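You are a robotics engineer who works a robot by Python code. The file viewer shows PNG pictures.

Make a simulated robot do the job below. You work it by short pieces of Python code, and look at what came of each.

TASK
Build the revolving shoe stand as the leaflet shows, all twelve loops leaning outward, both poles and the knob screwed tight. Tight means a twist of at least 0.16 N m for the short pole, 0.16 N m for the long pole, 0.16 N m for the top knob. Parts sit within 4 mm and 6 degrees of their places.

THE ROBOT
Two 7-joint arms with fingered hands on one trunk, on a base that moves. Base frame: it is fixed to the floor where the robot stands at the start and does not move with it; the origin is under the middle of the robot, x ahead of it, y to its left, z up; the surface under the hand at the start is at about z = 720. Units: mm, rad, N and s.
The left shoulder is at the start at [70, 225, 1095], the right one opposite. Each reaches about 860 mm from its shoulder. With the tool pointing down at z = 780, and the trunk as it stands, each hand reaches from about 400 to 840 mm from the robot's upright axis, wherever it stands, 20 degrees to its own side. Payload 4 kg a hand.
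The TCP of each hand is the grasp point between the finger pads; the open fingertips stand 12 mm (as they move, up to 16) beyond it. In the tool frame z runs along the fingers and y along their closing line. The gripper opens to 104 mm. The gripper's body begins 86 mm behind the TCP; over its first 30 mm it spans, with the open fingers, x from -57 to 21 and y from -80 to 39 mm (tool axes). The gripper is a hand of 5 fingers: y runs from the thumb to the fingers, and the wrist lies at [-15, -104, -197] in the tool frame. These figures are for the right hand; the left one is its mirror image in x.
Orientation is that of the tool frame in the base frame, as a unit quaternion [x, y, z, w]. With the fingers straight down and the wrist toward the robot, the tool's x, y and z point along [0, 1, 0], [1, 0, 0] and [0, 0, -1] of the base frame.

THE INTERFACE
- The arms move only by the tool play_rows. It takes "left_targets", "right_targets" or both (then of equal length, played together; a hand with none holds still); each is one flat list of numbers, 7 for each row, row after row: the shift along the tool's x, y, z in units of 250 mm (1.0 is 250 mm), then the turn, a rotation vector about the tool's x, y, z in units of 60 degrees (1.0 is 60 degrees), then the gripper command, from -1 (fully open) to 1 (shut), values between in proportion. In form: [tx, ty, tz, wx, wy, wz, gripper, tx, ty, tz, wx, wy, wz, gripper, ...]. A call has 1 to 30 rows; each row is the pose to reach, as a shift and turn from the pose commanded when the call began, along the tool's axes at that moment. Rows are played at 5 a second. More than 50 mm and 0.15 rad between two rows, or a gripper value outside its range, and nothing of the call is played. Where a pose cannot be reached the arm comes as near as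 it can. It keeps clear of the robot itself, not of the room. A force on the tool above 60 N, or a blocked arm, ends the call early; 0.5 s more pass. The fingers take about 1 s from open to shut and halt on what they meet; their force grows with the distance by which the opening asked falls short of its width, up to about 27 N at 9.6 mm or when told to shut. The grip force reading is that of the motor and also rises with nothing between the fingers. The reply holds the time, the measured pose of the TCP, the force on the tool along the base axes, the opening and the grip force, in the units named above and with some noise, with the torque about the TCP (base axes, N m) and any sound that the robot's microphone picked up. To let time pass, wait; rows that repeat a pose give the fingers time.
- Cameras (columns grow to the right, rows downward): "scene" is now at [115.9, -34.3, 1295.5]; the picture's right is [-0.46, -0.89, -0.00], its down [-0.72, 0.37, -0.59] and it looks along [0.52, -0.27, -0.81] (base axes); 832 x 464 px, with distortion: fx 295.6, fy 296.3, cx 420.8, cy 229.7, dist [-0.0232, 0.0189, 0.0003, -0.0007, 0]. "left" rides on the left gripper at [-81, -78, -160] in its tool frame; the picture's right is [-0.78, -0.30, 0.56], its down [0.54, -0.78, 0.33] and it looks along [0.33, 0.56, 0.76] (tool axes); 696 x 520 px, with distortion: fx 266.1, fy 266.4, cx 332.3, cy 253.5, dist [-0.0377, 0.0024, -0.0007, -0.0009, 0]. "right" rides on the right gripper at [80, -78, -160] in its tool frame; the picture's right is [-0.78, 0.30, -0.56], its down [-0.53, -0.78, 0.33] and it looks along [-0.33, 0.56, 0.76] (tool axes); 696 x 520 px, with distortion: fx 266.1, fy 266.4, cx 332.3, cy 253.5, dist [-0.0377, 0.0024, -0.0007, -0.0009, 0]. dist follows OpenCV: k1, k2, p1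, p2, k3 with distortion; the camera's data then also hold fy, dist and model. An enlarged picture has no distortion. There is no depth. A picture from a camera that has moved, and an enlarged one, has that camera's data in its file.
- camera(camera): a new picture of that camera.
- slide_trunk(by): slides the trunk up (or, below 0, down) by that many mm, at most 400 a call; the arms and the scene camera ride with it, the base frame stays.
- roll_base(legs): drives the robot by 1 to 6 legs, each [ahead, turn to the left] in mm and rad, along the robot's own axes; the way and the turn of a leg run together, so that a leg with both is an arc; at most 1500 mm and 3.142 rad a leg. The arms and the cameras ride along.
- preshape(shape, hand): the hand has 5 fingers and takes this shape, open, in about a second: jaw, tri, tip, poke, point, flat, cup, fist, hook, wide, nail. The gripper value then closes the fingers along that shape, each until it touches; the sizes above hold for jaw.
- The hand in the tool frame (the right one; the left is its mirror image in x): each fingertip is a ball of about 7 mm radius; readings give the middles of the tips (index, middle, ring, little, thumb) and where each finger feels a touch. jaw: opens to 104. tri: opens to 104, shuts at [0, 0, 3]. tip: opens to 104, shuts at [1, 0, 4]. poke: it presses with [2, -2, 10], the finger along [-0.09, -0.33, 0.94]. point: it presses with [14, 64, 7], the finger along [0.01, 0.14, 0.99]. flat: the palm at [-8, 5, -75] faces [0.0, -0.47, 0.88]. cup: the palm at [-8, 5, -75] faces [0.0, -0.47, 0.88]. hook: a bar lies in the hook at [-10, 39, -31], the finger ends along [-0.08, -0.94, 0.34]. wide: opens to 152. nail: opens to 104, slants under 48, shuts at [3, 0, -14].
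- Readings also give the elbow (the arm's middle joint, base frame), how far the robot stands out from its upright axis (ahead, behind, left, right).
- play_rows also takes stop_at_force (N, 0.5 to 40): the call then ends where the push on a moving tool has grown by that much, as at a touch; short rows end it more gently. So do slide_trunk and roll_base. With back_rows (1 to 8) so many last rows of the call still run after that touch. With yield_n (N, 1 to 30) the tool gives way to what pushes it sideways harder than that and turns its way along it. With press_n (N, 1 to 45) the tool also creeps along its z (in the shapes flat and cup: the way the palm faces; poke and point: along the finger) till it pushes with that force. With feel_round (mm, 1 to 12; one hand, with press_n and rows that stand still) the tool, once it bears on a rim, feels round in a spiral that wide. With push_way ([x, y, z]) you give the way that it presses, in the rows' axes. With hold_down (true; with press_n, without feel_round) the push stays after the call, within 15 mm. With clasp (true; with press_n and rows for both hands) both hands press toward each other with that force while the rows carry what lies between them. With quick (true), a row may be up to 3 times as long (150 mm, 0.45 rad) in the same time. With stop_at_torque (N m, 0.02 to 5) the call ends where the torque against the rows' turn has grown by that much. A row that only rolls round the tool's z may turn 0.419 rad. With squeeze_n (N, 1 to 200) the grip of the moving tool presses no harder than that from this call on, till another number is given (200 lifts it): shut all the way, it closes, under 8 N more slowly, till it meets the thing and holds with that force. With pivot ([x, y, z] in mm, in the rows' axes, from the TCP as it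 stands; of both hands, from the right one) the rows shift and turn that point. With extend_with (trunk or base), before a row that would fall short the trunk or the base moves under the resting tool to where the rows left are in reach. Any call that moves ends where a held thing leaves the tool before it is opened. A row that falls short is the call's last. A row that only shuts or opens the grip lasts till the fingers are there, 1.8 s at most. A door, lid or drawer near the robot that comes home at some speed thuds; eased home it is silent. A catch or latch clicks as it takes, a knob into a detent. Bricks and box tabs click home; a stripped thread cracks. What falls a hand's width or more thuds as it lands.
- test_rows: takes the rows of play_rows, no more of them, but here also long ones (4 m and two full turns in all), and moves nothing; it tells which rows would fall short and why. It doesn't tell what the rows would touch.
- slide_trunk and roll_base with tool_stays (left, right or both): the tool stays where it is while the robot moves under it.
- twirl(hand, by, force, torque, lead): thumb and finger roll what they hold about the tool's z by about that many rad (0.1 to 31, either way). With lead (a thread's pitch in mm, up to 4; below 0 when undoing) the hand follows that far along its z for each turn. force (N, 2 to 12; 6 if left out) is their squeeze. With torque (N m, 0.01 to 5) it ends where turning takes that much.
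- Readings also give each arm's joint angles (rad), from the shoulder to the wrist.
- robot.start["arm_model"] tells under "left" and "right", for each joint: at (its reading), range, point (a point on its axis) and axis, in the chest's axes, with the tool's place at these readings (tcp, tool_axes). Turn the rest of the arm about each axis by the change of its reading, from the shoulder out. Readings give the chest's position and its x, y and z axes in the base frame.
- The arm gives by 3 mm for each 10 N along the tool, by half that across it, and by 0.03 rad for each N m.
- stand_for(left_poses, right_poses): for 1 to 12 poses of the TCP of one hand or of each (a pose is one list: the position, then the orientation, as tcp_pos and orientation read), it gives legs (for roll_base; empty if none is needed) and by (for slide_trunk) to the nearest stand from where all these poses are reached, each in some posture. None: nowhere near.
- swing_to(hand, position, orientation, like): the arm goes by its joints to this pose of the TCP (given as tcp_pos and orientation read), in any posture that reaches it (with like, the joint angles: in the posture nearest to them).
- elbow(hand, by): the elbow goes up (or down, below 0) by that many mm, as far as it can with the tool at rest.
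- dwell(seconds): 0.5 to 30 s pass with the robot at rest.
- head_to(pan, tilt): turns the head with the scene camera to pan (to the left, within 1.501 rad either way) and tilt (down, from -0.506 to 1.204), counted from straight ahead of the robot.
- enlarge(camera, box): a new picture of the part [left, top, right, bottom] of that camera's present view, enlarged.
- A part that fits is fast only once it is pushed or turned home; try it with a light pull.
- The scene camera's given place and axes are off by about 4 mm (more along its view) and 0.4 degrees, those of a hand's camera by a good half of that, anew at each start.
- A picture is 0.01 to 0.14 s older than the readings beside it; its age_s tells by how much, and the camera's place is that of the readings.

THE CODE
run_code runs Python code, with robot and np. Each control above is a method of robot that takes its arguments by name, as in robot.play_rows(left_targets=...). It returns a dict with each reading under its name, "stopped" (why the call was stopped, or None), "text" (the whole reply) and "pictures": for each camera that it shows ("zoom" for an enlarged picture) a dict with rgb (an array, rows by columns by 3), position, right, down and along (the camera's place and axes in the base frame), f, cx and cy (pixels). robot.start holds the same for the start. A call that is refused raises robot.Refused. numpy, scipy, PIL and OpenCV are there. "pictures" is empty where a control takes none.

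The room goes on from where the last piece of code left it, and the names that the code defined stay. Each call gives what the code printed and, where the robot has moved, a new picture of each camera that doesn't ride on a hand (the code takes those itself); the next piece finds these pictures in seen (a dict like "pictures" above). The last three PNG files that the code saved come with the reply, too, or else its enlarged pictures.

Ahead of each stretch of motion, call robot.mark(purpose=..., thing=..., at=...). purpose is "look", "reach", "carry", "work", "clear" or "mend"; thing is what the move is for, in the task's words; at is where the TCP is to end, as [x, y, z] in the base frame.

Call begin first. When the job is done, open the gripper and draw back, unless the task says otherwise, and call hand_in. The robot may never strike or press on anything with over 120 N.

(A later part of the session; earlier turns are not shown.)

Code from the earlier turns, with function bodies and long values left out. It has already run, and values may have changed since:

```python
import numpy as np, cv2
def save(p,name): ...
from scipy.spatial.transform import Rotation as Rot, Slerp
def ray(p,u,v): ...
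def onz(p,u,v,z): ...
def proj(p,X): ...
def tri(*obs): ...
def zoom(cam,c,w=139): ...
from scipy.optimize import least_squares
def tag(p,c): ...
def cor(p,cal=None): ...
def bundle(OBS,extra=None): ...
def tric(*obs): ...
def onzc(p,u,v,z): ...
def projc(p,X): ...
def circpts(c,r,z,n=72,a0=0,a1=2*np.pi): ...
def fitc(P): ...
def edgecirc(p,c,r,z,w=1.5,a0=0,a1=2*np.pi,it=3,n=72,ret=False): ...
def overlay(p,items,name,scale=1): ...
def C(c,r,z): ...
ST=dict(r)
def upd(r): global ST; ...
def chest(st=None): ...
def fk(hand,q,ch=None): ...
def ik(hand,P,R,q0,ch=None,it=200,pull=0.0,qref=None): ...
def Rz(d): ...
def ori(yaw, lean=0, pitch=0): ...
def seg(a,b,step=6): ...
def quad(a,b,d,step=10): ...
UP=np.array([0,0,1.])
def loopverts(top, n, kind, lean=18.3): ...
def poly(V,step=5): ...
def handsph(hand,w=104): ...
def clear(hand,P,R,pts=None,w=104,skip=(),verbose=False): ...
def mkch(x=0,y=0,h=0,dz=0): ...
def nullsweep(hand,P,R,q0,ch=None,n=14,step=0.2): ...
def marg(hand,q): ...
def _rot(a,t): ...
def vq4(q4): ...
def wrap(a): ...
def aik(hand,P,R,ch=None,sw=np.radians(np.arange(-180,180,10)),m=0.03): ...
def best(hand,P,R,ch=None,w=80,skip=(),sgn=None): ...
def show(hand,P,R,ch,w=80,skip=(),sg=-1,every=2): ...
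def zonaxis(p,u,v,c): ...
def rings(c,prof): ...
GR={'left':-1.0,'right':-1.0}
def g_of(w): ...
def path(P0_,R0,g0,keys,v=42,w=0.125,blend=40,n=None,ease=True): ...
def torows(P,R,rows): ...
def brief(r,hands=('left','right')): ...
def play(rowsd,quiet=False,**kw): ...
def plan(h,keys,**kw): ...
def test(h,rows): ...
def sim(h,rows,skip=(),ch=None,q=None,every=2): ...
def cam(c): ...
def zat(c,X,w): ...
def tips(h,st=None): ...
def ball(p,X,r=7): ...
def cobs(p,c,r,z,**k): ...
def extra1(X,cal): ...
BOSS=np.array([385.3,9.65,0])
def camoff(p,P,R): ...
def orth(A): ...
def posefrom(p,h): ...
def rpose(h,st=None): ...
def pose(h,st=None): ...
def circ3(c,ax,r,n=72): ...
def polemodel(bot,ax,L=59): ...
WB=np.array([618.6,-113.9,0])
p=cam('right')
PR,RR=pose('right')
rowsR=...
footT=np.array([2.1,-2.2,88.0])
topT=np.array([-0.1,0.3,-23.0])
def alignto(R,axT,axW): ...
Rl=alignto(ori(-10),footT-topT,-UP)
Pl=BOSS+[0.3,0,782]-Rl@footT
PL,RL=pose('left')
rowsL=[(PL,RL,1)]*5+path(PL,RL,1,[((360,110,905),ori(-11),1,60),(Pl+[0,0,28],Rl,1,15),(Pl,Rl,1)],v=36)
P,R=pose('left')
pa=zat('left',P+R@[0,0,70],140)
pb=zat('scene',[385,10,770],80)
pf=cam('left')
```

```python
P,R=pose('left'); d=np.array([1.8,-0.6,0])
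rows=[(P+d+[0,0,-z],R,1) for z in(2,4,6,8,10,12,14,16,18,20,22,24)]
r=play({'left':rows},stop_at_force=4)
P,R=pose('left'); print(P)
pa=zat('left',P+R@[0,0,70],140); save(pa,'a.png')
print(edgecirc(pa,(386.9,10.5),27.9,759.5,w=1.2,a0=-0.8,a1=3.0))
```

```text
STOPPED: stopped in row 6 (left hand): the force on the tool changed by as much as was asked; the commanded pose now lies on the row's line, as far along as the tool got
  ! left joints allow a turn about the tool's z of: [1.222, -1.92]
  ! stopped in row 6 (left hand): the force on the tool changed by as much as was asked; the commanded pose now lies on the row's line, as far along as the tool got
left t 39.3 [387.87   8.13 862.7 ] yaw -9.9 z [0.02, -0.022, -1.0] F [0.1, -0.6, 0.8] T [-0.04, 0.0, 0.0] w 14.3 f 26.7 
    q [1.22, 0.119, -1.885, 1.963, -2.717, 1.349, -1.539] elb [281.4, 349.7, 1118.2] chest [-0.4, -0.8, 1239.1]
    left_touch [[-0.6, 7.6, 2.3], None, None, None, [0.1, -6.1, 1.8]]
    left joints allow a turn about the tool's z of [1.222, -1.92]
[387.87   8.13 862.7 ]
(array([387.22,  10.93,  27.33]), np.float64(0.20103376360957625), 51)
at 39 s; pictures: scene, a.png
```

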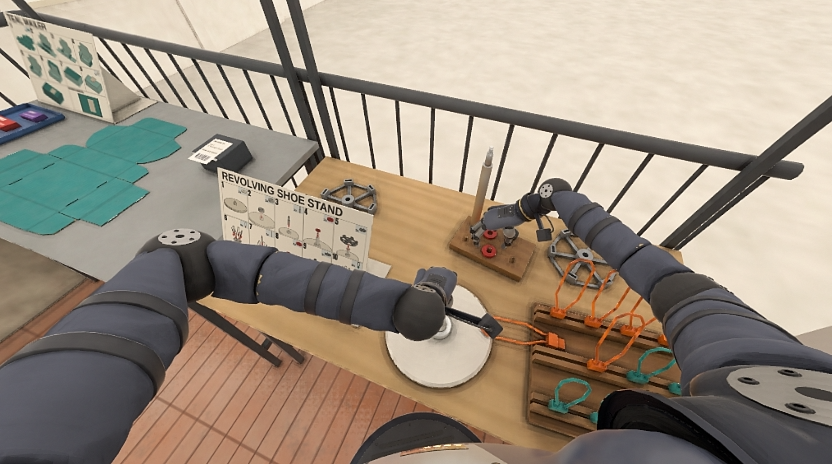

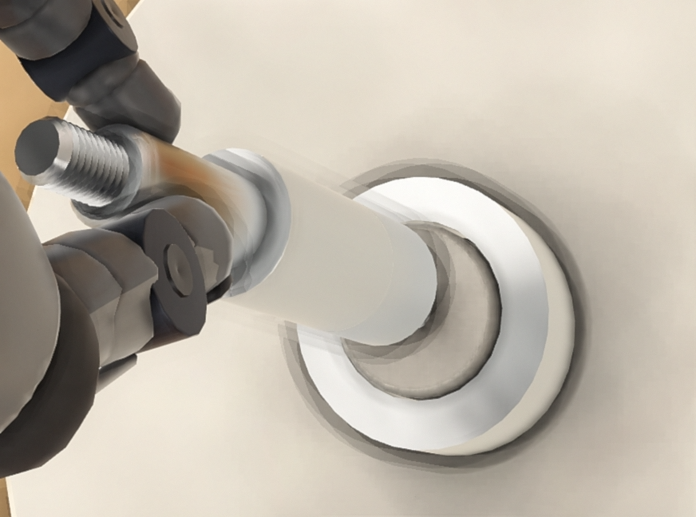

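```python
c0=onzc(pa,419,311,759.5)[:2]; print(c0)
print(edgecirc(pa,c0,18.4,759.5,w=1.2,a0=-1.2,a1=2.2),edgecirc(pa,c0,27.9,759.5,w=1.2,a0=-0.8,a1=3.0),edgecirc(pa,c0,27.9,759.5,w=1.2,a0=2.5,a1=5.0))
zf=P[2]-86.2
print('foot',zf,edgecirc(pa,onzc(pa,380,284,zf)[:2],12,zf,w=1.0,a0=-0.3,a1=3.0), onzc(pa,380,284,zf))
print(rpose('left')[0], fk('left',ST['left_joint angles'])[0])
fo=onzc(pa,380,284,zf); tp=P+R@[-0.16,0.39,-24.8]
overlay(pa,polemodel(fo,(tp-fo)/np.linalg.norm(tp-fo),60)+rings(c0,[(5,776.5),(18.4,759.5),(27.9,759.5)]),'a.png')
pb=zat('scene',[385,10,770],80); overlay(pb,[C(fo,12,zf)]+rings(BOSS,[(18.4,758),(28,758),(28,740)]),'b.png')
```

```text
[383.71   8.59]
(array([384.19,   8.66,  18.43]), np.float64(0.17238598713690934), 63) (array([384.79,   8.96,  27.69]), np.float64(0.048596101783122236), 68) (array([385.  ,   9.11,  27.93]), np.float64(0.06387860775155829), 71)
foot 776.4950930331003 (array([386.75,   8.95,  11.37]), np.float64(0.1299379130734506), 60) [386.8    8.13 776.5 ]
[390.3   7.6 864.2] [387.9    8.04 862.96]
at 39 s; pictures: a.png, b.png
```

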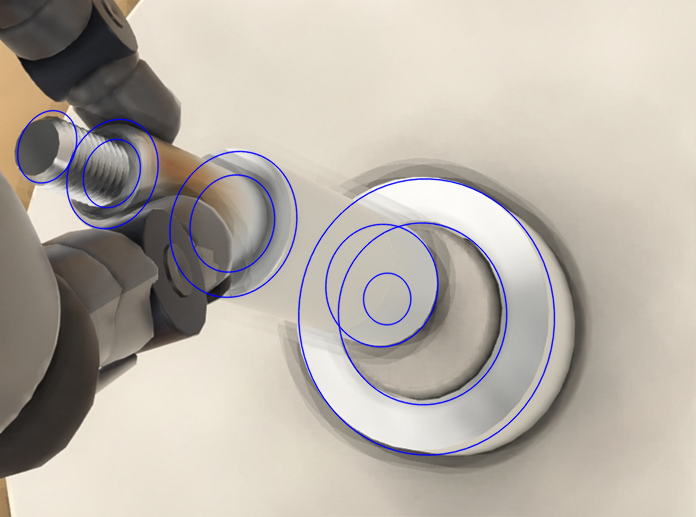

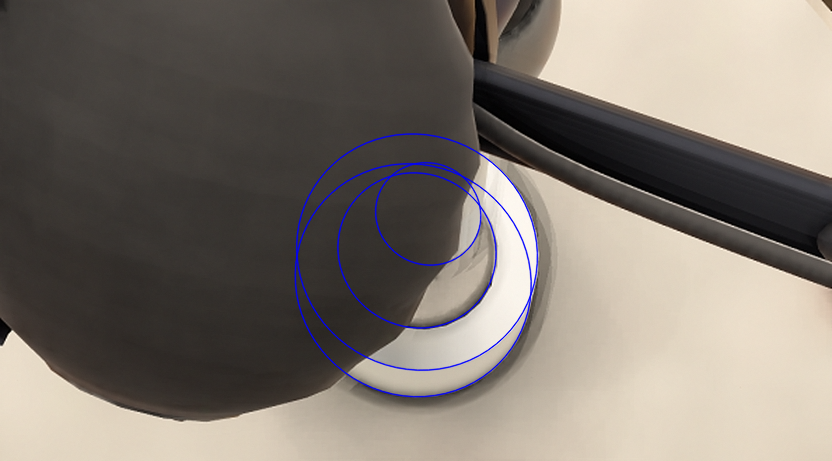

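```python
pz=zat('left',[386,9,768],80)
x,res,n=edgecirc(pz,(384.8,9.0),27.9,759.5,w=1.0,a0=-0.8,a1=4.5); print(x,res,n)
print(edgecirc(pz,(384.8,9.0),18.4,759.5,w=1.0,a0=-1.2,a1=2.6))
im=pz['rgb'].astype(float); im=np.clip((im-130)*2.4,0,255).astype(np.uint8); pz2=dict(pz,rgb=im)
overlay(pz2,[C(fo,12,zf),C(x,5,776.5),C(x,27.9,759.5)],'a.png'); save(pz2,'b.png')
```

```text
[384.73   8.93  27.67] 0.03560184230481944 60
(array([384.97,   9.25,  18.05]), np.float64(0.22953606828556516), 68)
at 39 s; pictures: a.png, b.png
```

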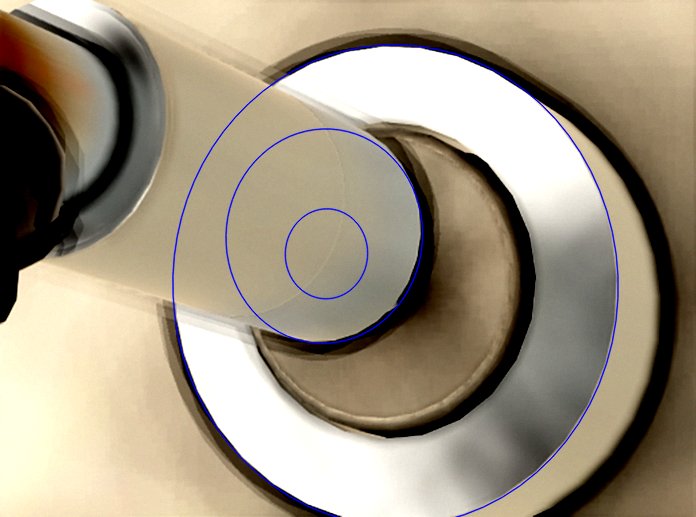

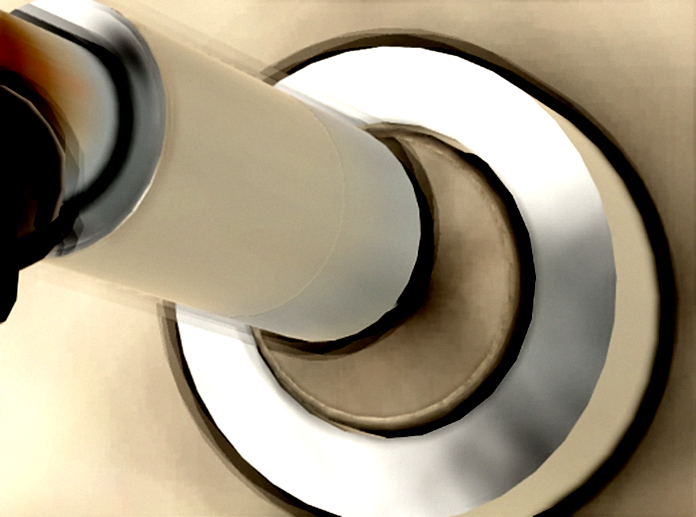

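```python
def pose(h,st=None):
    # mean of three noisy estimates
    a=posefrom(robot.camera(camera=h)['pictures'][h],h); b=rpose(h); c=fk(h,ST[h+'_joint angles'])[:2]
    return (a[0]*1.2+b[0]+c[0]*0.8)/3, Rot.from_matrix([a[1],b[1]]).mean().as_matrix()
def rel(h,steps,R=None,**kw):
    """steps: (base-frame shift from the commanded pose, grip[, base-frame rotvec])"""
    R=pose(h)[1] if R is None else R; out=[]
    for s in steps:
        rv=np.zeros(3) if len(s)<3 else R.T@np.array(s[2])
        out+=list(R.T@np.array(s[0],float)/250)+list(rv/(np.pi/3))+[float(s[1])]
    r=upd(robot.play_rows(**{h+'_targets':[float(x) for x in out]},**kw)); GR[h]=steps[-1][1]; brief(r,[h]); return r
r=rel('left',[((-0.6,0.3,1.2),1),((-1.9,0.8,1.2),1),((-1.9,0.8,1.2),1)])
def footoff(dz,show='a.png'):
    pz=zat('left',[386,9,768],80)
    best_=None
    for dx in(-2,0,2):
        for dy in(-2,0,2):
            x,res,n=edgecirc(pz,(385.5+dx,9.6+dy),27.75,759.5,w=1.5,a0=-0.8,a1=4.5)
            if abs(x[2]-27.75)<0.35 and(best_ is None or res<best_[1]): best_=(x,res)
    x=best_[0]; fo=onzc(pz,325,235,759.5+dz)
    im=pz['rgb'].astype(float); pz2=dict(pz,rgb=np.clip((im-130)*2.4,0,255).astype(np.uint8))
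    overlay(pz2,[C(x,12,759.5+dz),C(x,27.75,759.5)],show); print('ring',x); return pz,x
pz,x=footoff(18.2)
```

```text
! left joints allow a turn about the tool's z of: [1.222, -2.094]
left t 40.2 [385.1    8.68 864.14] yaw -9.8 z [0.021, -0.021, -1.0] F [0.7, -0.5, -1.2] T [0.0, -0.01, -0.02] w 14.3 f 26.4 
    q [1.22, 0.12, -1.887, 1.974, -2.719, 1.358, -1.534] elb [282.4, 352.2, 1119.8] chest [-0.2, -0.9, 1239.2]
    left_touch [[-0.6, 7.8, 1.6], None, None, None, [0.0, -6.7, 1.9]]
    left joints allow a turn about the tool's z of [1.222, -2.094]
ring [384.92   9.81  27.79]
at 40 s; pictures: scene, a.png
```

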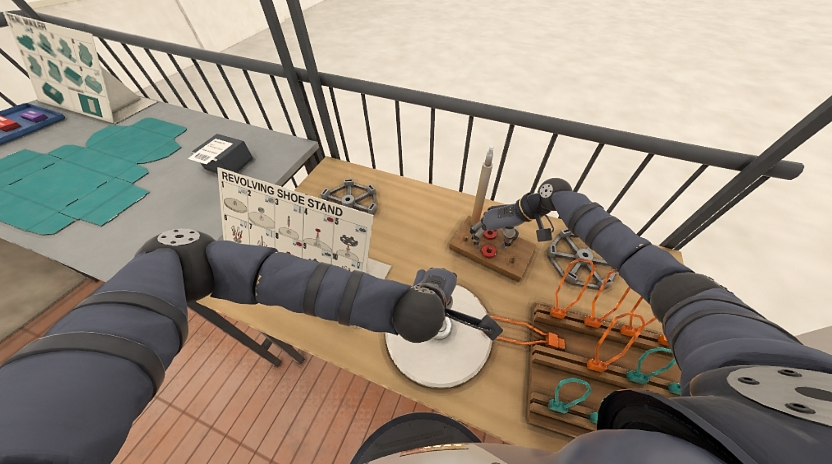

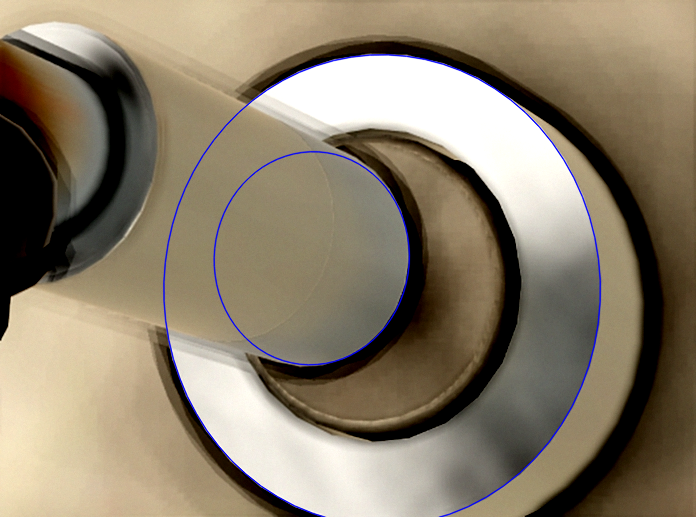

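```python
r=rel('left',[((0,0,-z),1) for z in(1,2,3.5,5,7,9,11,13,15,17,19)],stop_at_force=4)
pz,x=footoff(10)
```

```text
STOPPED: stopped in row 10 (left hand): the force on the tool changed by as much as was asked; the commanded pose now lies on the row's line, as far along as the tool got
  ! left joints allow a turn about the tool's z of: [1.222, -1.92]
  ! stopped in row 10 (left hand): the force on the tool changed by as much as was asked; the commanded pose now lies on the row's line, as far along as the tool got
left t 42.7 [384.65   9.06 854.18] yaw -9.8 z [0.022, -0.02, -1.0] F [-0.2, -2.7, 0.3] T [0.02, 0.0, 0.01] w 14.4 f 27.0 
    q [1.204, 0.119, -1.904, 1.955, -2.742, 1.34, -1.527] elb [281.8, 350.3, 1117.9] chest [-0.6, -1.2, 1239.1]
    left_touch [[-1.4, 7.0, 1.7], None, None, None, [-0.9, -7.9, 2.2]]
    left joints allow a turn about the tool's z of [1.222, -1.92]
ring [385.21  10.86  27.89]
at 43 s; pictures: scene, a.png
```

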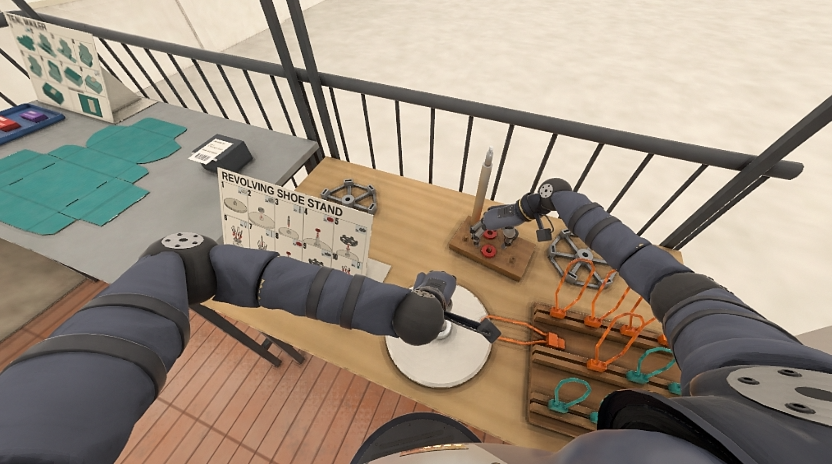

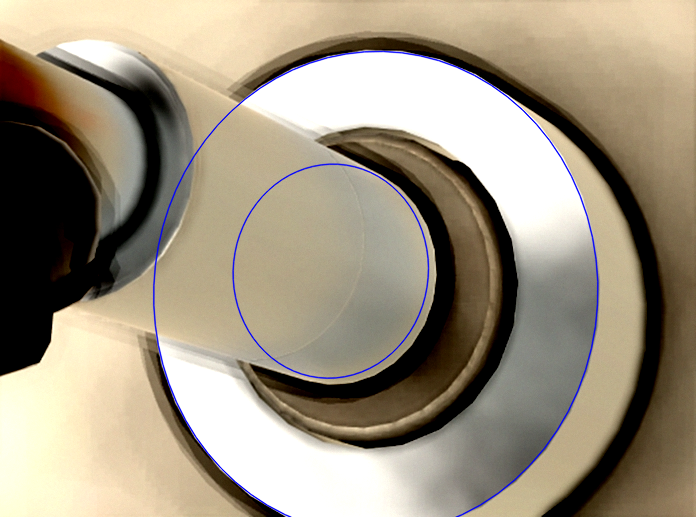

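```python
robot.mark(purpose='work',thing='short pole',at=[385,10,846])
r=upd(robot.twirl(hand='left',by=12.6,force=8,torque=0.24,lead=1.5)); brief(r,['left']); print(r['left_fingertips'])
pz,x=footoff(4.5)
pa=zat('left',[385,10,810],170); save(pa,'b.png')
```

```text
! fingers rolled: 12.584
  ! strokes: 23
left t 88.4 [386.4    9.68 852.43] yaw -9.8 z [0.021, -0.021, -1.0] F [0.1, 0.4, -0.6] T [-0.01, -0.03, -0.02] w 25.1 f 0.0 
    q [1.203, 0.12, -1.906, 1.951, -2.744, 1.337, -1.529] elb [279.3, 349.5, 1118.0] chest [-0.3, -0.8, 1239.2]
[[-2.6, 15.8, 3.3], [7.9, -2.9, -52.6], [25.4, -6.0, -60.0], [37.4, -6.8, -66.2], [-1.8, -16.5, 1.8]]
ring [387.42   9.86  27.91]
at 88 s; pictures: scene, a.png, b.png
```

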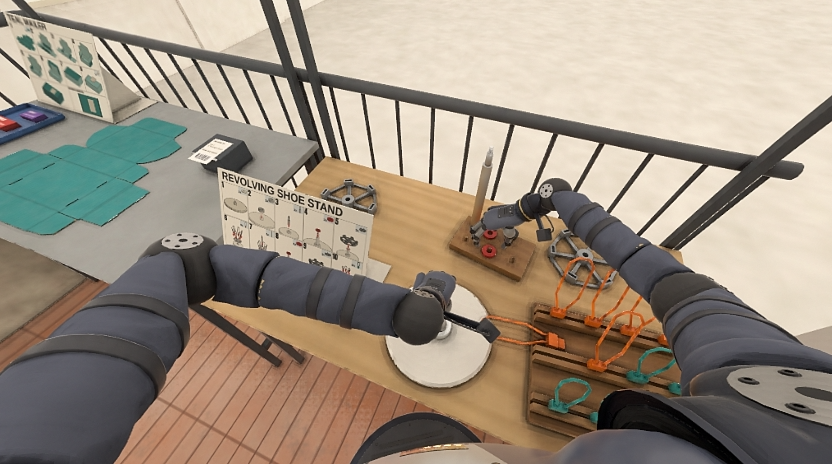

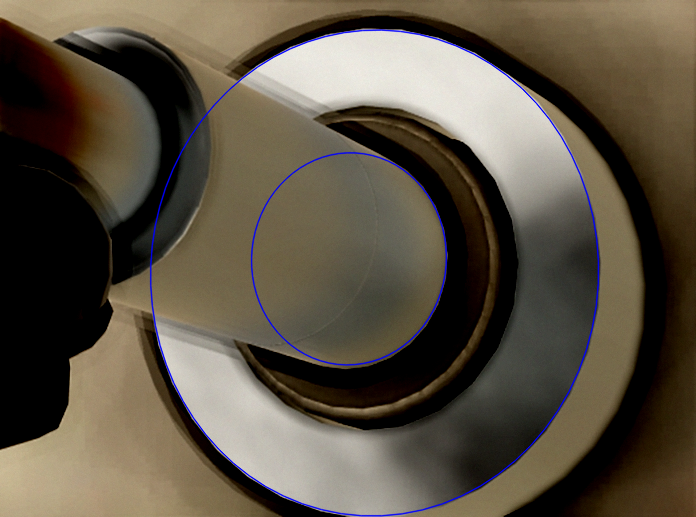

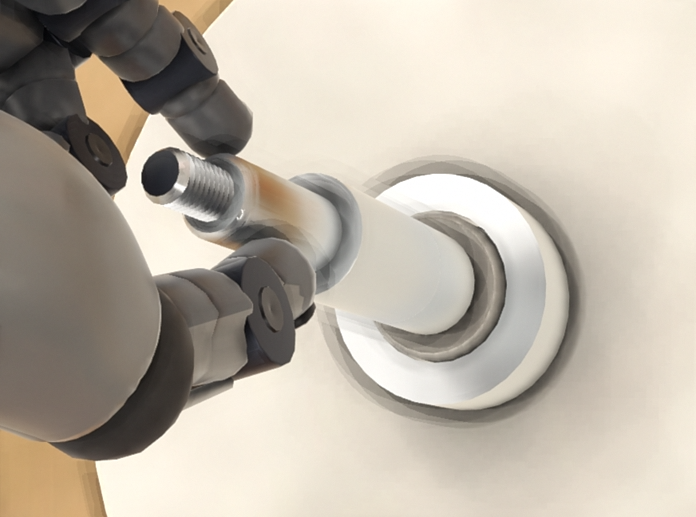

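```python
r=upd(robot.twirl(hand='left',by=16,force=8,torque=0.24,lead=1.5)); brief(r,['left']); print(r['left_fingertips'])
pz,x=footoff(0.5)
```

```text
STOPPED: it turns too hard, or the strokes slip, at about 0.20 N m
  ! fingers rolled: 15.725
  ! strokes: 26
  ! stopped: it turns too hard, or the strokes slip, at about 0.20 N m
left t 188.3 [386.89  11.23 848.07] yaw 10.2 z [0.022, -0.02, -1.0] F [-0.1, 0.5, -0.3] T [0.03, -0.01, 0.02] w 34.8 f 0.2 
    q [1.147, 0.026, -1.88, 1.888, -2.723, 1.595, -1.262] elb [283.8, 320.6, 1101.3] chest [-0.3, -0.9, 1238.8]
[[-0.9, 24.6, 4.3], [8.6, -3.2, -47.8], [25.1, -7.4, -55.4], [35.8, -9.1, -61.9], [0.3, -24.3, 2.6]]
ring [386.92   9.56  27.83]
at 188 s; pictures: scene, a.png
```

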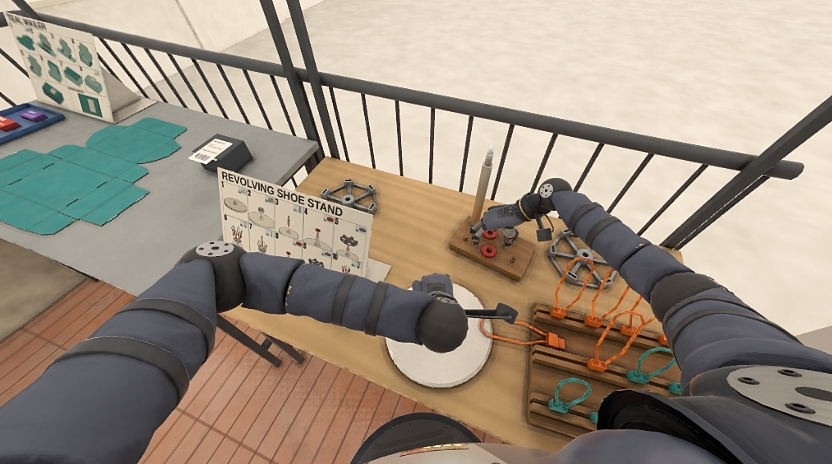

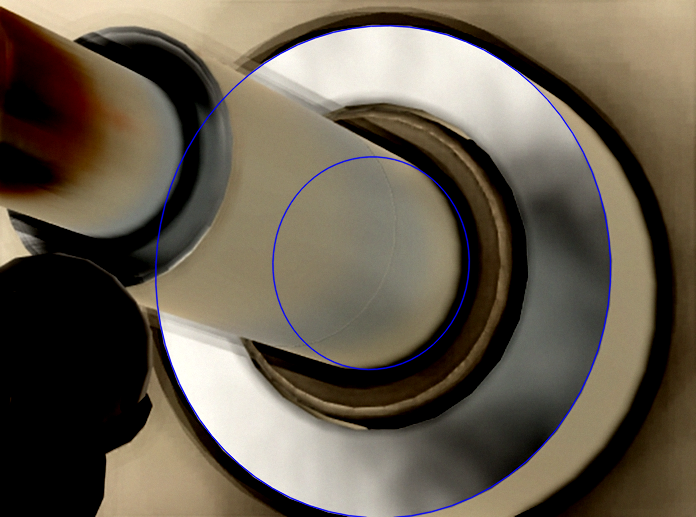

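```python
pa=zat('left',[386,10,812],170); pz=zat('left',[386,10,760],70)
xr=edgecirc(pz,x[:2],27.8,759.5,w=1.0,a0=-0.5,a1=4.5)[0]; print('ring',xr)
print('ring in',edgecirc(pz,xr[:2],18.4,759.5,w=0.8,a0=-1.0,a1=2.6))
def fitz(p,c,r,z0,a0,a1,w=1.2):
    x,res,out=edgecirc(p,c,r,z0,w=w,a0=a0,a1=a1,it=1,ret=True); q=cor(p); uv=proj(q,np.array(out))
    s=least_squares(lambda z:[np.linalg.norm(onz(q,u,v,z[0])[:2]-c[:2])-r for u,v in uv],[z0],loss='soft_l1',f_scale=0.1)
    return s.x[0],np.median(np.abs(s.fun))
print('foot',fitz(pz,xr[:2],12,760.5,-0.3,1.6,w=0.9))
save(pz,'a.png'); overlay(pa,polemodel(np.array([xr[0],xr[1],759.0]),UP,60),'b.png')
pb=zat('scene',[385,10,770],100); overlay(pb,polemodel(BOSS+[0,0,758],UP,60)+rings(BOSS,[(18.4,758),(28,758),(28,740)]),'c.png')
```

```text
ring [386.98   9.52  27.89]
ring in (array([387.23,  10.11,  18.21]), np.float64(0.19265483693839158), 65)
foot (np.float64(760.5515397235755), np.float64(0.43031683478626803))
at 188 s; pictures: a.png, b.png, c.png
```

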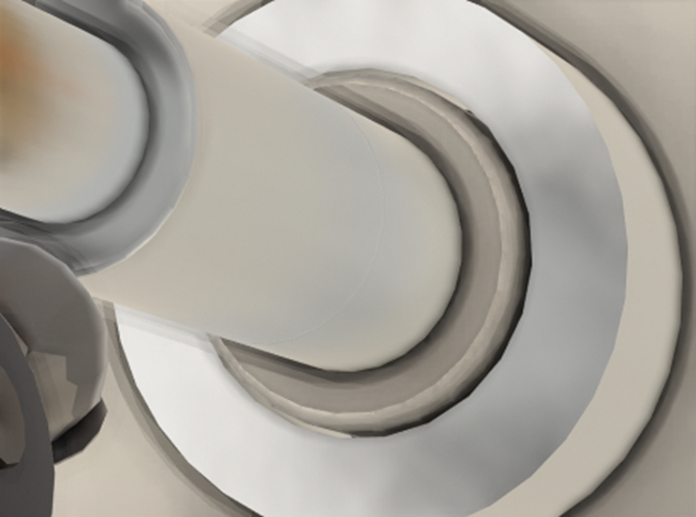

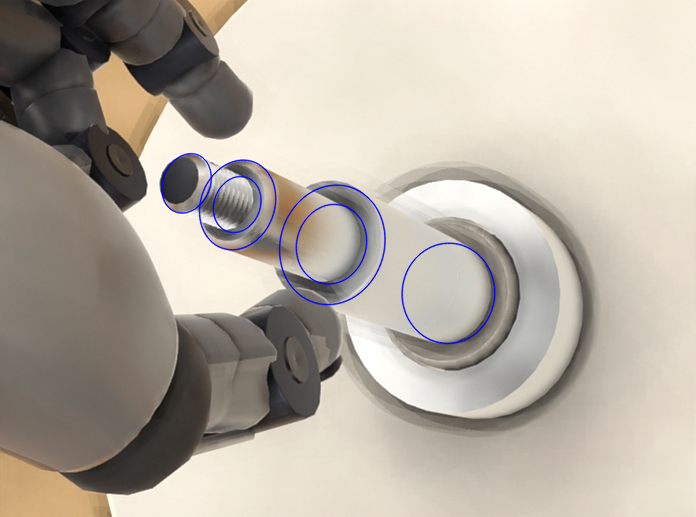

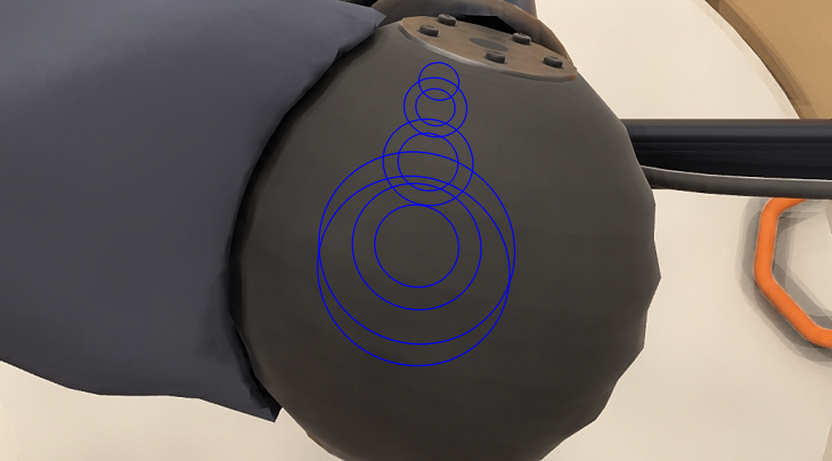

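```python
AX=np.array([385.8,9.7,0])
robot.mark(purpose='reach',thing='short pole',at=[386,10,813])
r=play({'left':plan('left',[(AX+[0,0,888],ori(5),g_of(60))],v=25)},quiet=True)
r=upd(robot.preshape(shape='tri',hand='left')); GR['left']=-1; print(r['left_fingertips'])
r=play({'left':plan('left',[(AX+[0,0,840],ori(3),g_of(60),10),(AX+[0,0,813],ori(3),g_of(42))],v=30)}); print(r['left_fingertips'])
pa=zat('left',[386,10,815],170); overlay(pa,polemodel(AX+[0,0,759.0],UP,60)+[ball(pa,t) for t in tips('left')[[0,1,4]]],'b.png')
```

```text
[[-8.2, 56.7, 3.2], [9.2, 53.5, 3.7], [25.1, -7.4, -55.4], [35.8, -9.1, -61.9], [-0.4, -59.8, 1.2]]
  ! left joints allow a turn about the tool's z of: [1.745, -1.396]
left t 191.3 [384.05   9.84 812.3 ] yaw 3.0 z [-0.001, 0.0, -1.0] F [0.0, -0.2, -0.7] T [-0.01, 0.01, -0.01] w 46.3 f 3.0 
    q [1.122, 0.031, -1.95, 1.824, -2.763, 1.454, -1.344] elb [279.2, 318.2, 1090.2] chest [-0.3, -0.8, 1239.7]
    left joints allow a turn about the tool's z of [1.745, -1.396]
[[-8.7, 30.1, 4.0], [9.3, 28.2, 3.6], [25.1, -7.4, -55.4], [35.8, -9.1, -61.9], [0.2, -31.9, 3.8]]
at 191 s; pictures: scene, b.png
```

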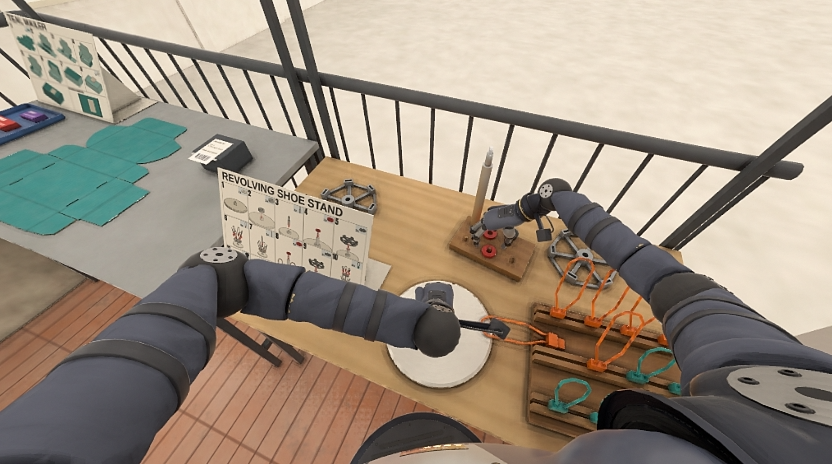

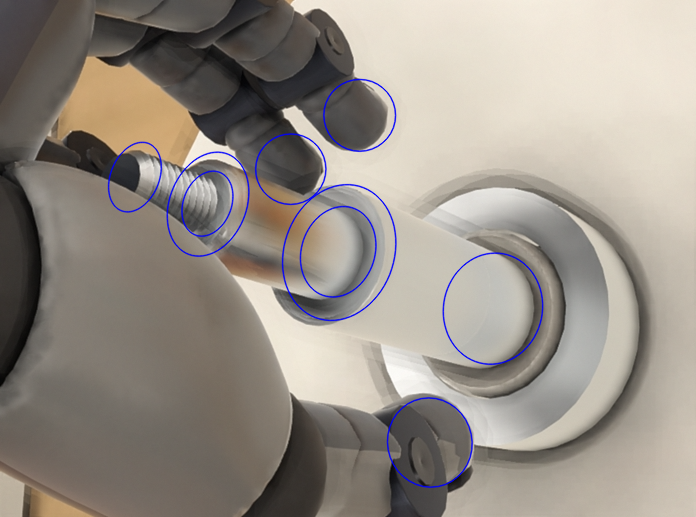

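```python
r=rel('left',[((1.5,0,0),g_of(34)),((1.5,0,0),1),((1.5,0,0),1),((1.5,0,0),1)]); print(r['left_fingertips'])
robot.mark(purpose='work',thing='short pole',at=[386,10,813])
r=rel('left',[((0,0,0),1,(0,0,-0.035*i)) for i in range(1,21)],stop_at_torque=0.25); print(r['left_fingertips'])
```

```text
! left joints allow a turn about the tool's z of: [1.745, -1.222]
left t 193.4 [385.37   9.65 812.25] yaw 3.0 z [-0.0, 0.001, -1.0] F [-2.4, -1.4, -0.7] T [0.02, -0.03, 0.03] w 14.0 f 26.6 
    q [1.124, 0.031, -1.95, 1.817, -2.761, 1.449, -1.346] elb [279.2, 318.2, 1090.2] chest [-0.7, -0.9, 1239.6]
    left_mean force [-1.27, -0.47, -0.18]
    left_touch [[-8.4, 9.1, 4.8], [7.1, 9.6, 3.2], None, None, [-0.6, -13.3, 2.7]]
    left joints allow a turn about the tool's z of [1.745, -1.222]
[[-9.8, 12.8, 3.8], [9.9, 14.0, 2.7], [23.5, -6.4, -63.4], [36.3, -8.4, -69.3], [0.0, -17.8, 2.8]]
STOPPED: stopped in row 17 (left hand): the torque grew by the amount asked; the commanded pose is now the measured one
  ! left joints allow a turn about the tool's z of: [1.047, -1.92]
  ! stopped in row 17 (left hand): the torque grew by the amount asked; the commanded pose is now the measured one
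left t 198.6 [384.55   8.95 812.02] yaw -28.0 z [-0.0, -0.002, -1.0] F [-2.9, -0.8, 0.1] T [0.05, -0.03, 0.32] w 12.1 f 26.5 
    q [1.264, 0.134, -2.047, 1.864, -2.738, 0.984, -1.716] elb [286.9, 356.3, 1131.4] chest [-0.8, -1.0, 1238.7]
    left_touch [[-6.6, 9.2, 4.1], [7.7, 12.0, 3.7], None, None, [-0.7, -12.4, 2.4]]
    left joints allow a turn about the tool's z of [1.047, -1.92]
[[-10.3, 12.1, 3.7], [9.4, 15.3, 4.0], [25.2, -4.3, -65.7], [37.3, -6.1, -71.4], [-1.4, -15.6, 3.2]]
at 199 s; pictures: scene
```

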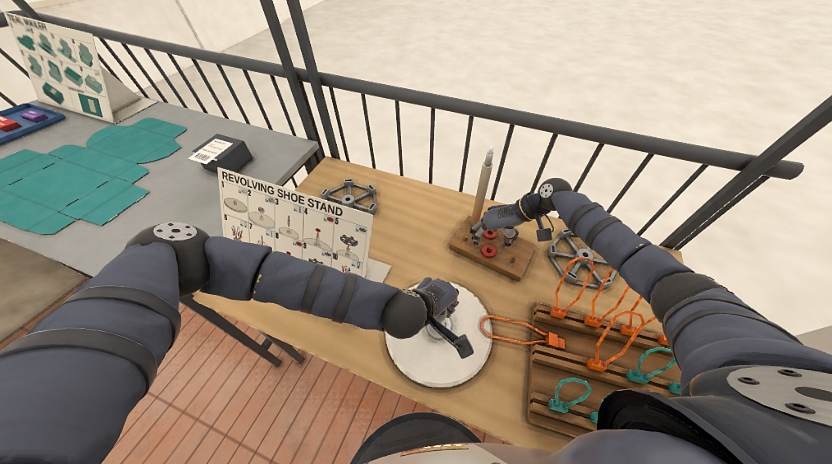

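```python
hd=np.degrees(ST['robot x, y, heading'][2])
P,R=pose('left')
for tgt,yw in(((270,390,890),0),((300,380,900),15)):
    PK=Rz(hd)@np.array(tgt,float)
    rowsL=path(P,R,g_of(56),[(P+[0,0,95],R,None,25),((300,230,910),ori(-5),None,80),(PK,ori(hd+yw),None)])
    print(PK); q=sim('left',rowsL,every=3); test('left',rowsL)
    for h in(-20,-10):
        c=mkch(h=h,dz=150); p_,r_,pts,_=fk('left',q,c); print('  at heading',h,p_.round(),clear('left',p_,r_,pts,56))
WL=np.array([774.5,344.2,742])
for h in(58,66,74):
    for dz in(50,100,150):
        for yaw in(40,55):
            L=[(q,p,t) for q,p,t in aik('right',WL,ori(yaw),mkch(h=h,dz=dz)) if q[5]<0 and abs(q[2])<1.6]
            if L: print(h,dz,yaw,'q4 %.2f'%L[0][0][3],[(round(t),clear('right',WL,ori(yaw),p,60)[0][0]) for q,p,t in L[::3]])
```

```text
[138.16 453.78 890.  ]
0 [385.   9. 826.] e0 [ 1.29  0.14 -2.03  1.89 -2.71  1.   -1.72] [ 286.  359. 1140.] [(46, 'stud', 'thumb'), (132, 'leaflet', 'body')]
3 [374.  36. 907.] e0 [ 1.46  0.24 -1.94  2.12 -2.55  1.12 -1.71] [ 284.  392. 1195.] [(118, 'leaflet', 'finger'), (119, 'stud', 'finger')]
6 [330. 152. 909.] e0 [ 1.46  0.61 -2.03  2.39 -2.7   1.2  -1.59] [ 208.  486. 1200.] [(79, 'leaflet', 'finger'), (173, 'stud', 'finger')]
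9 [275. 262. 907.] e17 [ 1.54  1.02 -2.23  2.48 -2.83  1.06 -1.6 ] [  87.  552. 1221.] [(138, 'leaflet', 'finger'), (275, 'stud', 'finger')]
12 [204. 363. 898.] e22 [ 1.79  1.66 -2.54  2.48 -2.83  0.76 -1.98] [-120.  544. 1219.] [(217, 'leaflet', 'finger'), (388, 'stud', 'finger')]
15 [145. 444. 891.] e0 [ 1.48  2.04 -2.24  2.47 -2.75  0.61 -2.2 ] [-226.  479. 1238.] [(281, 'leaflet', 'finger'), (486, 'stud', 'finger')]
16 [138. 454. 890.] e0 [ 1.46  2.07 -2.21  2.45 -2.73  0.58 -2.22] [-232.  474. 1243.] [(289, 'leaflet', 'finger'), (497, 'stud', 'finger')]
left hand would fall short: row 10, 11, 12, 13, 14, 15, 16, 17 (row 10: joint 4, 5 at its end (1 is at the shoulder); short by 20.0 mm and 0.035 rad; another posture of the arm reaches the last pose; with extend_with the robot looks for a place from which the rows are in reach)
left fingertips at the last pose, as now bent (base frame): [[158.0, 451.0, 886.0], [156.0, 470.0, 886.0], [133.0, 480.0, 956.0], [127.0, 491.0, 961.0], [129.0, 450.0, 887.0]]
  at heading -20 [389. 273. 896.] [(39, 'leaflet', 'finger'), (263, 'stud', 'finger'), (405, 'longpole', 'finger')]
  at heading -10 [336. 336. 896.] [(98, 'leaflet', 'finger'), (325, 'stud', 'finger'), (491, 'longpole', 'finger')]
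[169.78 453.4  900.  ]
0 [385.   9. 825.] e0 [ 1.29  0.14 -2.03  1.89 -2.71  1.   -1.72] [ 286.  359. 1140.] [(46, 'stud', 'thumb'), (132, 'leaflet', 'body')]
3 [375.  33. 907.] e0 [ 1.46  0.23 -1.94  2.11 -2.55  1.12 -1.71] [ 285.  389. 1195.] [(119, 'stud', 'finger'), (121, 'leaflet', 'finger')]
6 [332. 145. 909.] e0 [ 1.46  0.58 -2.02  2.37 -2.69  1.2  -1.6 ] [ 214.  480. 1200.] [(78, 'leaflet', 'finger'), (168, 'stud', 'finger')]
9 [284. 255. 908.] e14 [ 1.65  0.91 -2.33  2.48 -2.83  1.09 -1.46] [ 121.  541. 1242.] [(130, 'leaflet', 'finger'), (268, 'stud', 'finger')]
12 [225. 359. 904.] e27 [ 0.25  1.48 -0.95  2.48 -2.83  0.98 -1.8 ] [ -83.  553. 1197.] [(203, 'leaflet', 'finger'), (385, 'stud', 'finger')]
15 [176. 444. 900.] e10 [-1.12  1.07  0.56  2.48 -2.72  0.98 -2.13] [-215.  476. 1159.] [(264, 'leaflet', 'finger'), (464, 'stud', 'cam')]
16 [170. 453. 900.] e6 [-1.12  1.02  0.59  2.48 -2.71  0.99 -2.16] [-225.  465. 1153.] [(271, 'leaflet', 'finger'), (471, 'stud', 'cam')]
left hand would fall short: row 10, 11, 12, 13, 14, 15, 16, 17 (row 10: joint 4 at its end (1 is at the shoulder); short by 9.0 mm and 0.017 rad; another posture of the arm reaches the last pose; with extend_with the robot looks for a place from which the rows are in reach)
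left fingertips at the last pose, as now bent (base frame): [[191.0, 454.0, 896.0], [184.0, 472.0, 896.0], [159.0, 475.0, 966.0], [151.0, 484.0, 971.0], [163.0, 446.0, 897.0]]
  at heading -20 [418. 256. 902.] [(14, 'leaflet', 'finger'), (264, 'stud', 'finger'), (379, 'longpole', 'finger')]
  at heading -10 [368. 324. 902.] [(72, 'leaflet', 'finger'), (324, 'stud', 'finger'), (470, 'longpole', 'finger')]
58 50 40 q4 0.73 [(-180, -16), (-150, -50), (-120, -53), (90, 40), (120, 28), (150, 10)]
58 50 55 q4 0.61 [(-180, -8), (-150, -38), (-120, -53), (80, 49), (110, 39), (140, 23), (170, 1)]
58 100 40 q4 0.48 [(-180, -29), (-150, -44), (-120, -34), (80, 27), (110, 15), (140, -2), (170, -22)]
58 100 55 q4 0.20 [(-180, 1), (-150, -1), (-120, -1), (80, 16), (110, 12), (140, 7), (170, 3)]
66 50 40 q4 0.92 [(-180, -18), (-150, -52), (-120, -50), (90, 53), (120, 38), (150, 18)]
66 50 55 q4 0.83 [(-180, -8), (-150, -53), (-120, -54), (90, 62), (120, 47), (150, 26)]
66 100 40 q4 0.75 [(-180, -32), (-150, -52), (-120, -50), (90, 42), (120, 22), (150, -3)]
66 100 55 q4 0.63 [(-180, -23), (-150, -54), (-120, -39), (90, 48), (120, 30), (150, 6)]
66 150 40 q4 0.45 [(-180, -23), (-150, -25), (-120, -17), (90, 27), (120, 11), (150, -8)]
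74 50 40 q4 1.05 [(-180, -23), (-150, -51), (-120, -53), (80, 61), (110, 46), (140, 28), (170, -7)]
74 50 55 q4 0.96 [(-180, -15), (-150, -55), (-120, -51), (80, 70), (110, 55), (140, 35), (170, 1)]
74 100 40 q4 0.90 [(-180, -37), (-150, -49), (-120, -51), (90, 48), (120, 25), (150, -1)]
74 100 55 q4 0.79 [(-180, -28), (-150, -53), (-120, -47), (90, 56), (120, 33), (150, 5)]
74 150 40 q4 0.68 [(-180, -47), (-150, -48), (-120, -33), (90, 38), (120, 14), (150, -16)]
74 150 55 q4 0.53 [(-180, -25), (-150, -27), (-120, -16), (90, 41), (120, 22), (150, -2)]
at 199 s; pictures: scene
```

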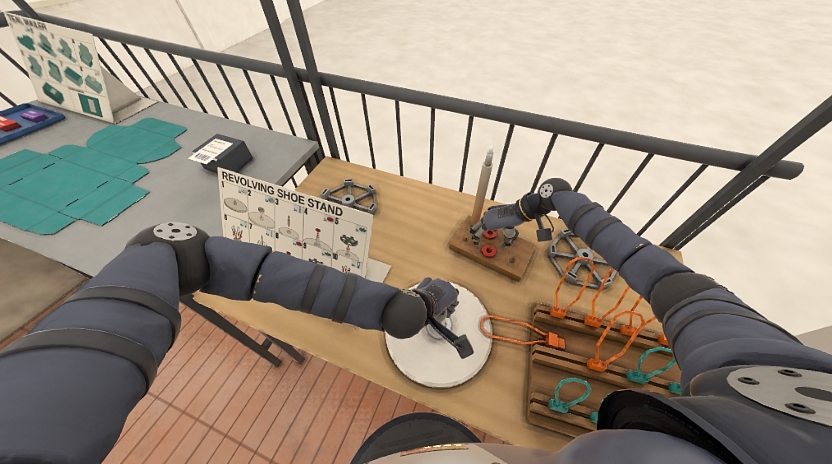

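```python
for tgt,yw,via in(((270,370,835),-35,((300,230,875),-30)),((280,350,835),-50,((305,215,870),-35))):
    PK=Rz(hd)@np.array(tgt,float)
    rowsL=path(P,R,g_of(56),[(P+[0,0,90],R,None,22),((355,110,900),ori(-30),None,50),(via[0],ori(via[1]),None,80),(PK,ori(hd+yw),None)])
    print(PK); q=sim('left',rowsL,every=3); test('left',rowsL)
    for h,dz in((-15,150),(-15,300),(60,50)):
        c=mkch(h=h,dz=dz); p_,r_,pts,_=fk('left',q,c); print('  at heading',h,p_.round(),clear('left',p_,r_,pts,56))
```

```text
[144.26 434.73 835.  ]
0 [385.   9. 825.] e0 [ 1.29  0.14 -2.03  1.89 -2.71  1.   -1.72] [ 286.  359. 1140.] [(46, 'stud', 'thumb'), (132, 'leaflet', 'body')]
3 [376.  38. 901.] e0 [ 1.46  0.25 -1.96  2.1  -2.55  1.05 -1.76] [ 282.  396. 1197.] [(113, 'stud', 'finger'), (118, 'leaflet', 'finger')]
6 [336. 150. 892.] e0 [ 1.51  0.65 -2.11  2.3  -2.68  0.88 -1.87] [ 198.  495. 1211.] [(64, 'leaflet', 'finger'), (153, 'stud', 'finger')]
9 [280. 254. 870.] e0 [ 1.54  1.07 -2.3   2.38 -2.82  0.66 -2.05] [  71.  556. 1221.] [(111, 'leaflet', 'finger'), (241, 'stud', 'finger')]
12 [209. 349. 852.] e0 [ 1.62  1.56 -2.47  2.36 -2.69  0.42 -2.5 ] [ -89.  554. 1224.] [(184, 'leaflet', 'finger'), (348, 'stud', 'finger')]
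15 [151. 426. 837.] e0 [ 1.06  1.79 -2.    2.23 -2.31  0.16 -2.97] [-152.  530. 1257.] [(243, 'leaflet', 'finger'), (439, 'stud', 'finger')]
16 [144. 435. 835.] e0 [ 0.94  1.79 -1.91  2.21 -2.3   0.11 -2.97] [-150.  530. 1265.] [(251, 'leaflet', 'finger'), (449, 'stud', 'finger')]
every row is in reach
left fingertips at the last pose, as now bent (base frame): [[158.0, 424.0, 831.0], [167.0, 442.0, 831.0], [154.0, 463.0, 901.0], [156.0, 475.0, 906.0], [134.0, 441.0, 832.0]]
  at heading -15 [359. 286. 841.] [(34, 'leaflet', 'finger'), (243, 'stud', 'finger'), (431, 'longpole', 'finger')]
  at heading -15 [359. 286. 991.] [(109, 'leaflet', 'finger'), (314, 'stud', 'finger'), (432, 'longpole', 'finger')]
  at heading 60 [-184.  421.  741.] [(538, 'leaflet', 'finger'), (583, 'T1', 'upper'), (612, 'stud', 'upper')]
[159.88 418.73 835.  ]
0 [385.   9. 826.] e0 [ 1.29  0.14 -2.03  1.89 -2.71  1.   -1.72] [ 286.  359. 1140.] [(46, 'stud', 'thumb'), (132, 'leaflet', 'body')]
3 [375.  42. 901.] e0 [ 1.47  0.27 -1.97  2.11 -2.56  1.05 -1.76] [ 280.  400. 1197.] [(113, 'stud', 'finger'), (115, 'leaflet', 'finger')]
6 [333. 156. 887.] e0 [ 1.51  0.67 -2.13  2.3  -2.69  0.83 -1.92] [ 191.  501. 1213.] [(64, 'leaflet', 'finger'), (154, 'stud', 'finger')]
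9 [272. 261. 862.] e0 [ 1.59  1.09 -2.38  2.35 -2.79  0.53 -2.18] [  64.  558. 1228.] [(114, 'leaflet', 'finger'), (245, 'stud', 'finger')]
12 [201. 361. 845.] e0 [-0.65  1.65 -0.22  2.28 -2.31  0.26 -2.97] [ -79.  557. 1244.] [(187, 'leaflet', 'finger'), (358, 'stud', 'finger')]
15 [160. 419. 835.] e0 [-0.33  1.81 -0.73  2.16 -2.52 -0.06 -2.77] [ -70.  553. 1296.] [(230, 'leaflet', 'finger'), (422, 'stud', 'finger')]
left hand would fall short: row 13, 14, 15, 16 (row 13: joint 3, 7 at its end (1 is at the shoulder); short by 12.0 mm and 0.0 rad; another posture of the arm reaches the last pose; with extend_with the robot looks for a place from which the rows are in reach)
left fingertips at the last pose, as now bent (base frame): [[170.0, 407.0, 831.0], [183.0, 421.0, 831.0], [176.0, 445.0, 901.0], [180.0, 456.0, 906.0], [151.0, 428.0, 832.0]]
  at heading -15 [363. 265. 841.] [(26, 'leaflet', 'finger'), (218, 'stud', 'finger'), (403, 'longpole', 'finger')]
  at heading -15 [363. 265. 991.] [(101, 'leaflet', 'finger'), (295, 'stud', 'finger'), (403, 'longpole', 'finger')]
  at heading 60 [-162.  419.  741.] [(511, 'leaflet', 'finger'), (583, 'T1', 'upper'), (612, 'stud', 'upper')]
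at 199 s; pictures: scene
```

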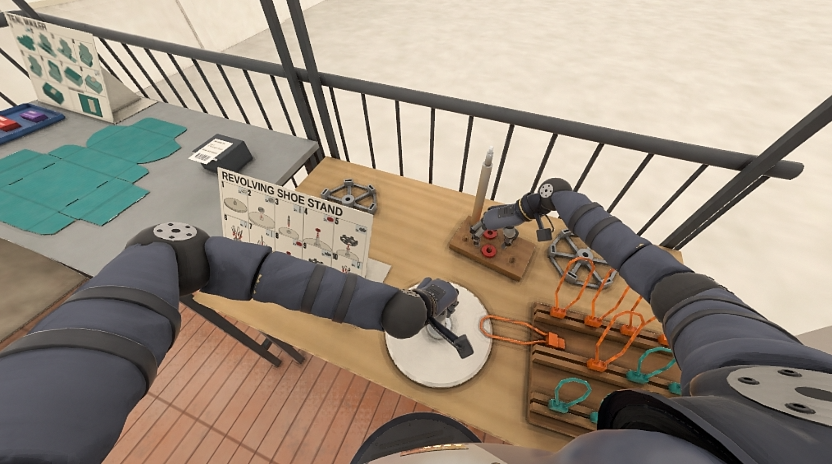

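```python
TN=np.array([0.968,-0.251,0]); TT=np.array([0.251,0.968,0])
def tableclear(h,q,ch=None,w=56):
    p_,r_,pts,_=fk(h,q,ch); S=handsph(h,w); X=np.vstack([S[:,:3]@r_.T+p_,seg(pts[3],pts[5],20)]); rad=np.r_[S[:,3],np.full(len(X)-len(S),45)]
    dn=np.maximum(200-X@TN,0); dz=np.maximum(np.maximum(X[:,2]-720,640-X[:,2]),0)
    return (np.hypot(dn,dz)-rad).min(), np.hypot(X[:,0],X[:,1]).min(), np.hypot(X[:,0],X[:,1]).max()
rowsL=path(P,R,g_of(56),[(P+[0,0,90],R,None,22),((350,115,900),ori(-29),None,50),((270,270,870),ori(-28),None)])
q1=sim('left',rowsL,every=4)
for qh in([-0.05,0.25,-0.2,0.45,-2.6,0.15,-2.0],[-0.25,0.3,-0.3,0.7,-2.6,0.3,-2.0]):
    qh=np.array(qh); print('target',qh)
    for t in np.linspace(0,1,11):
        q=q1+(qh-q1)*t; p_,r_,pts,_=fk('left',q); print('  ',p_.round(),'n %.0f'%(p_@TN),np.round(tableclear('left',q)),clear('left',p_,r_,pts,56)[0])
    print('at -15',np.round(tableclear('left',qh,mkch(h=-15,dz=150))),np.round(tableclear('left',qh,mkch(h=-15,dz=350))))
```

```text
0 [385.   9. 825.] e0 [ 1.29  0.14 -2.03  1.89 -2.71  1.   -1.72] [ 286.  359. 1140.] [(46, 'stud', 'thumb'), (132, 'leaflet', 'body')]
4 [364.  72. 901.] e0 [ 1.48  0.37 -2.    2.18 -2.59  1.02 -1.77] [ 262.  427. 1201.] [(93, 'leaflet', 'finger'), (117, 'stud', 'finger')]
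8 [300. 211. 881.] e0 [ 1.52  0.9  -2.21  2.38 -2.79  0.78 -1.94] [ 125.  538. 1215.] [(91, 'leaflet', 'finger'), (203, 'stud', 'finger')]
11 [270. 270. 870.] e0 [ 1.58  1.15 -2.35  2.39 -2.82  0.61 -2.1 ] [  47.  561. 1226.] [(123, 'leaflet', 'finger'), (258, 'stud', 'finger')]
target [-0.05  0.25 -0.2   0.45 -2.6   0.15 -2.  ]
   [270. 270. 870.] n 194 [138. 276. 563.] (123, 'leaflet', 'finger')
   [339. 281. 854.] n 257 [120. 315. 559.] (62, 'leaflet', 'finger')
   [405. 284. 843.] n 321 [106. 358. 552.] (3, 'leaflet', 'finger')
   [465. 289. 833.] n 378 [ 94. 404. 605.] (-12, 'leaflet', 'finger')
   [513. 302. 818.] n 421 [ 77. 450. 652.] (-16, 'leaflet', 'body')
   [541. 327. 789.] n 442 [ 48. 490. 688.] (-21, 'leaflet', 'thumb')
   [542. 363. 739.] n 433 [  1. 463. 705.] (-19, 'leaflet', 'thumb')
   [505. 402. 666.] n 388 [-19. 428. 695.] (-17, 'leaflet', 'thumb')
   [424. 429. 577.] n 302 [-40. 389. 652.] (24, 'leaflet', 'cam')
   [294. 431. 485.] n 176 [  1. 349. 574.] (103, 'leaflet', 'cam')
   [122. 393. 414.] n 19 [122. 311. 467.] (237, 'leaflet', 'cam')
at -15 [-24. 312. 468.] [-20. 312. 468.]
target [-0.25  0.3  -0.3   0.7  -2.6   0.3  -2.  ]
   [270. 270. 870.] n 194 [138. 276. 563.] (123, 'leaflet', 'finger')
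   [321. 273. 847.] n 242 [114. 304. 558.] (71, 'leaflet', 'finger')
   [371. 269. 826.] n 291 [ 91. 333. 550.] (19, 'leaflet', 'finger')
   [415. 264. 804.] n 335 [ 68. 365. 555.] (-9, 'leaflet', 'finger')
   [448. 265. 777.] n 367 [ 40. 398. 586.] (-10, 'leaflet', 'body')
   [466. 276. 739.] n 381 [  4. 430. 607.] (-14, 'leaflet', 'body')
   [459. 297. 687.] n 370 [-10. 447. 611.] (-14, 'leaflet', 'thumb')
   [420. 323. 619.] n 325 [-20. 417. 591.] (-9, 'leaflet', 'body')
   [339. 345. 542.] n 242 [-16. 381. 543.] (47, 'leaflet', 'cam')
   [214. 351. 469.] n 119 [ 36. 346. 472.] (139, 'leaflet', 'cam')
   [ 46. 332. 418.] n -39 [157. 304. 406.] (271, 'leaflet', 'cam')
at -15 [-21. 305. 406.] [ 15. 305. 406.]
at 199 s; pictures: none, as the robot has not moved
```

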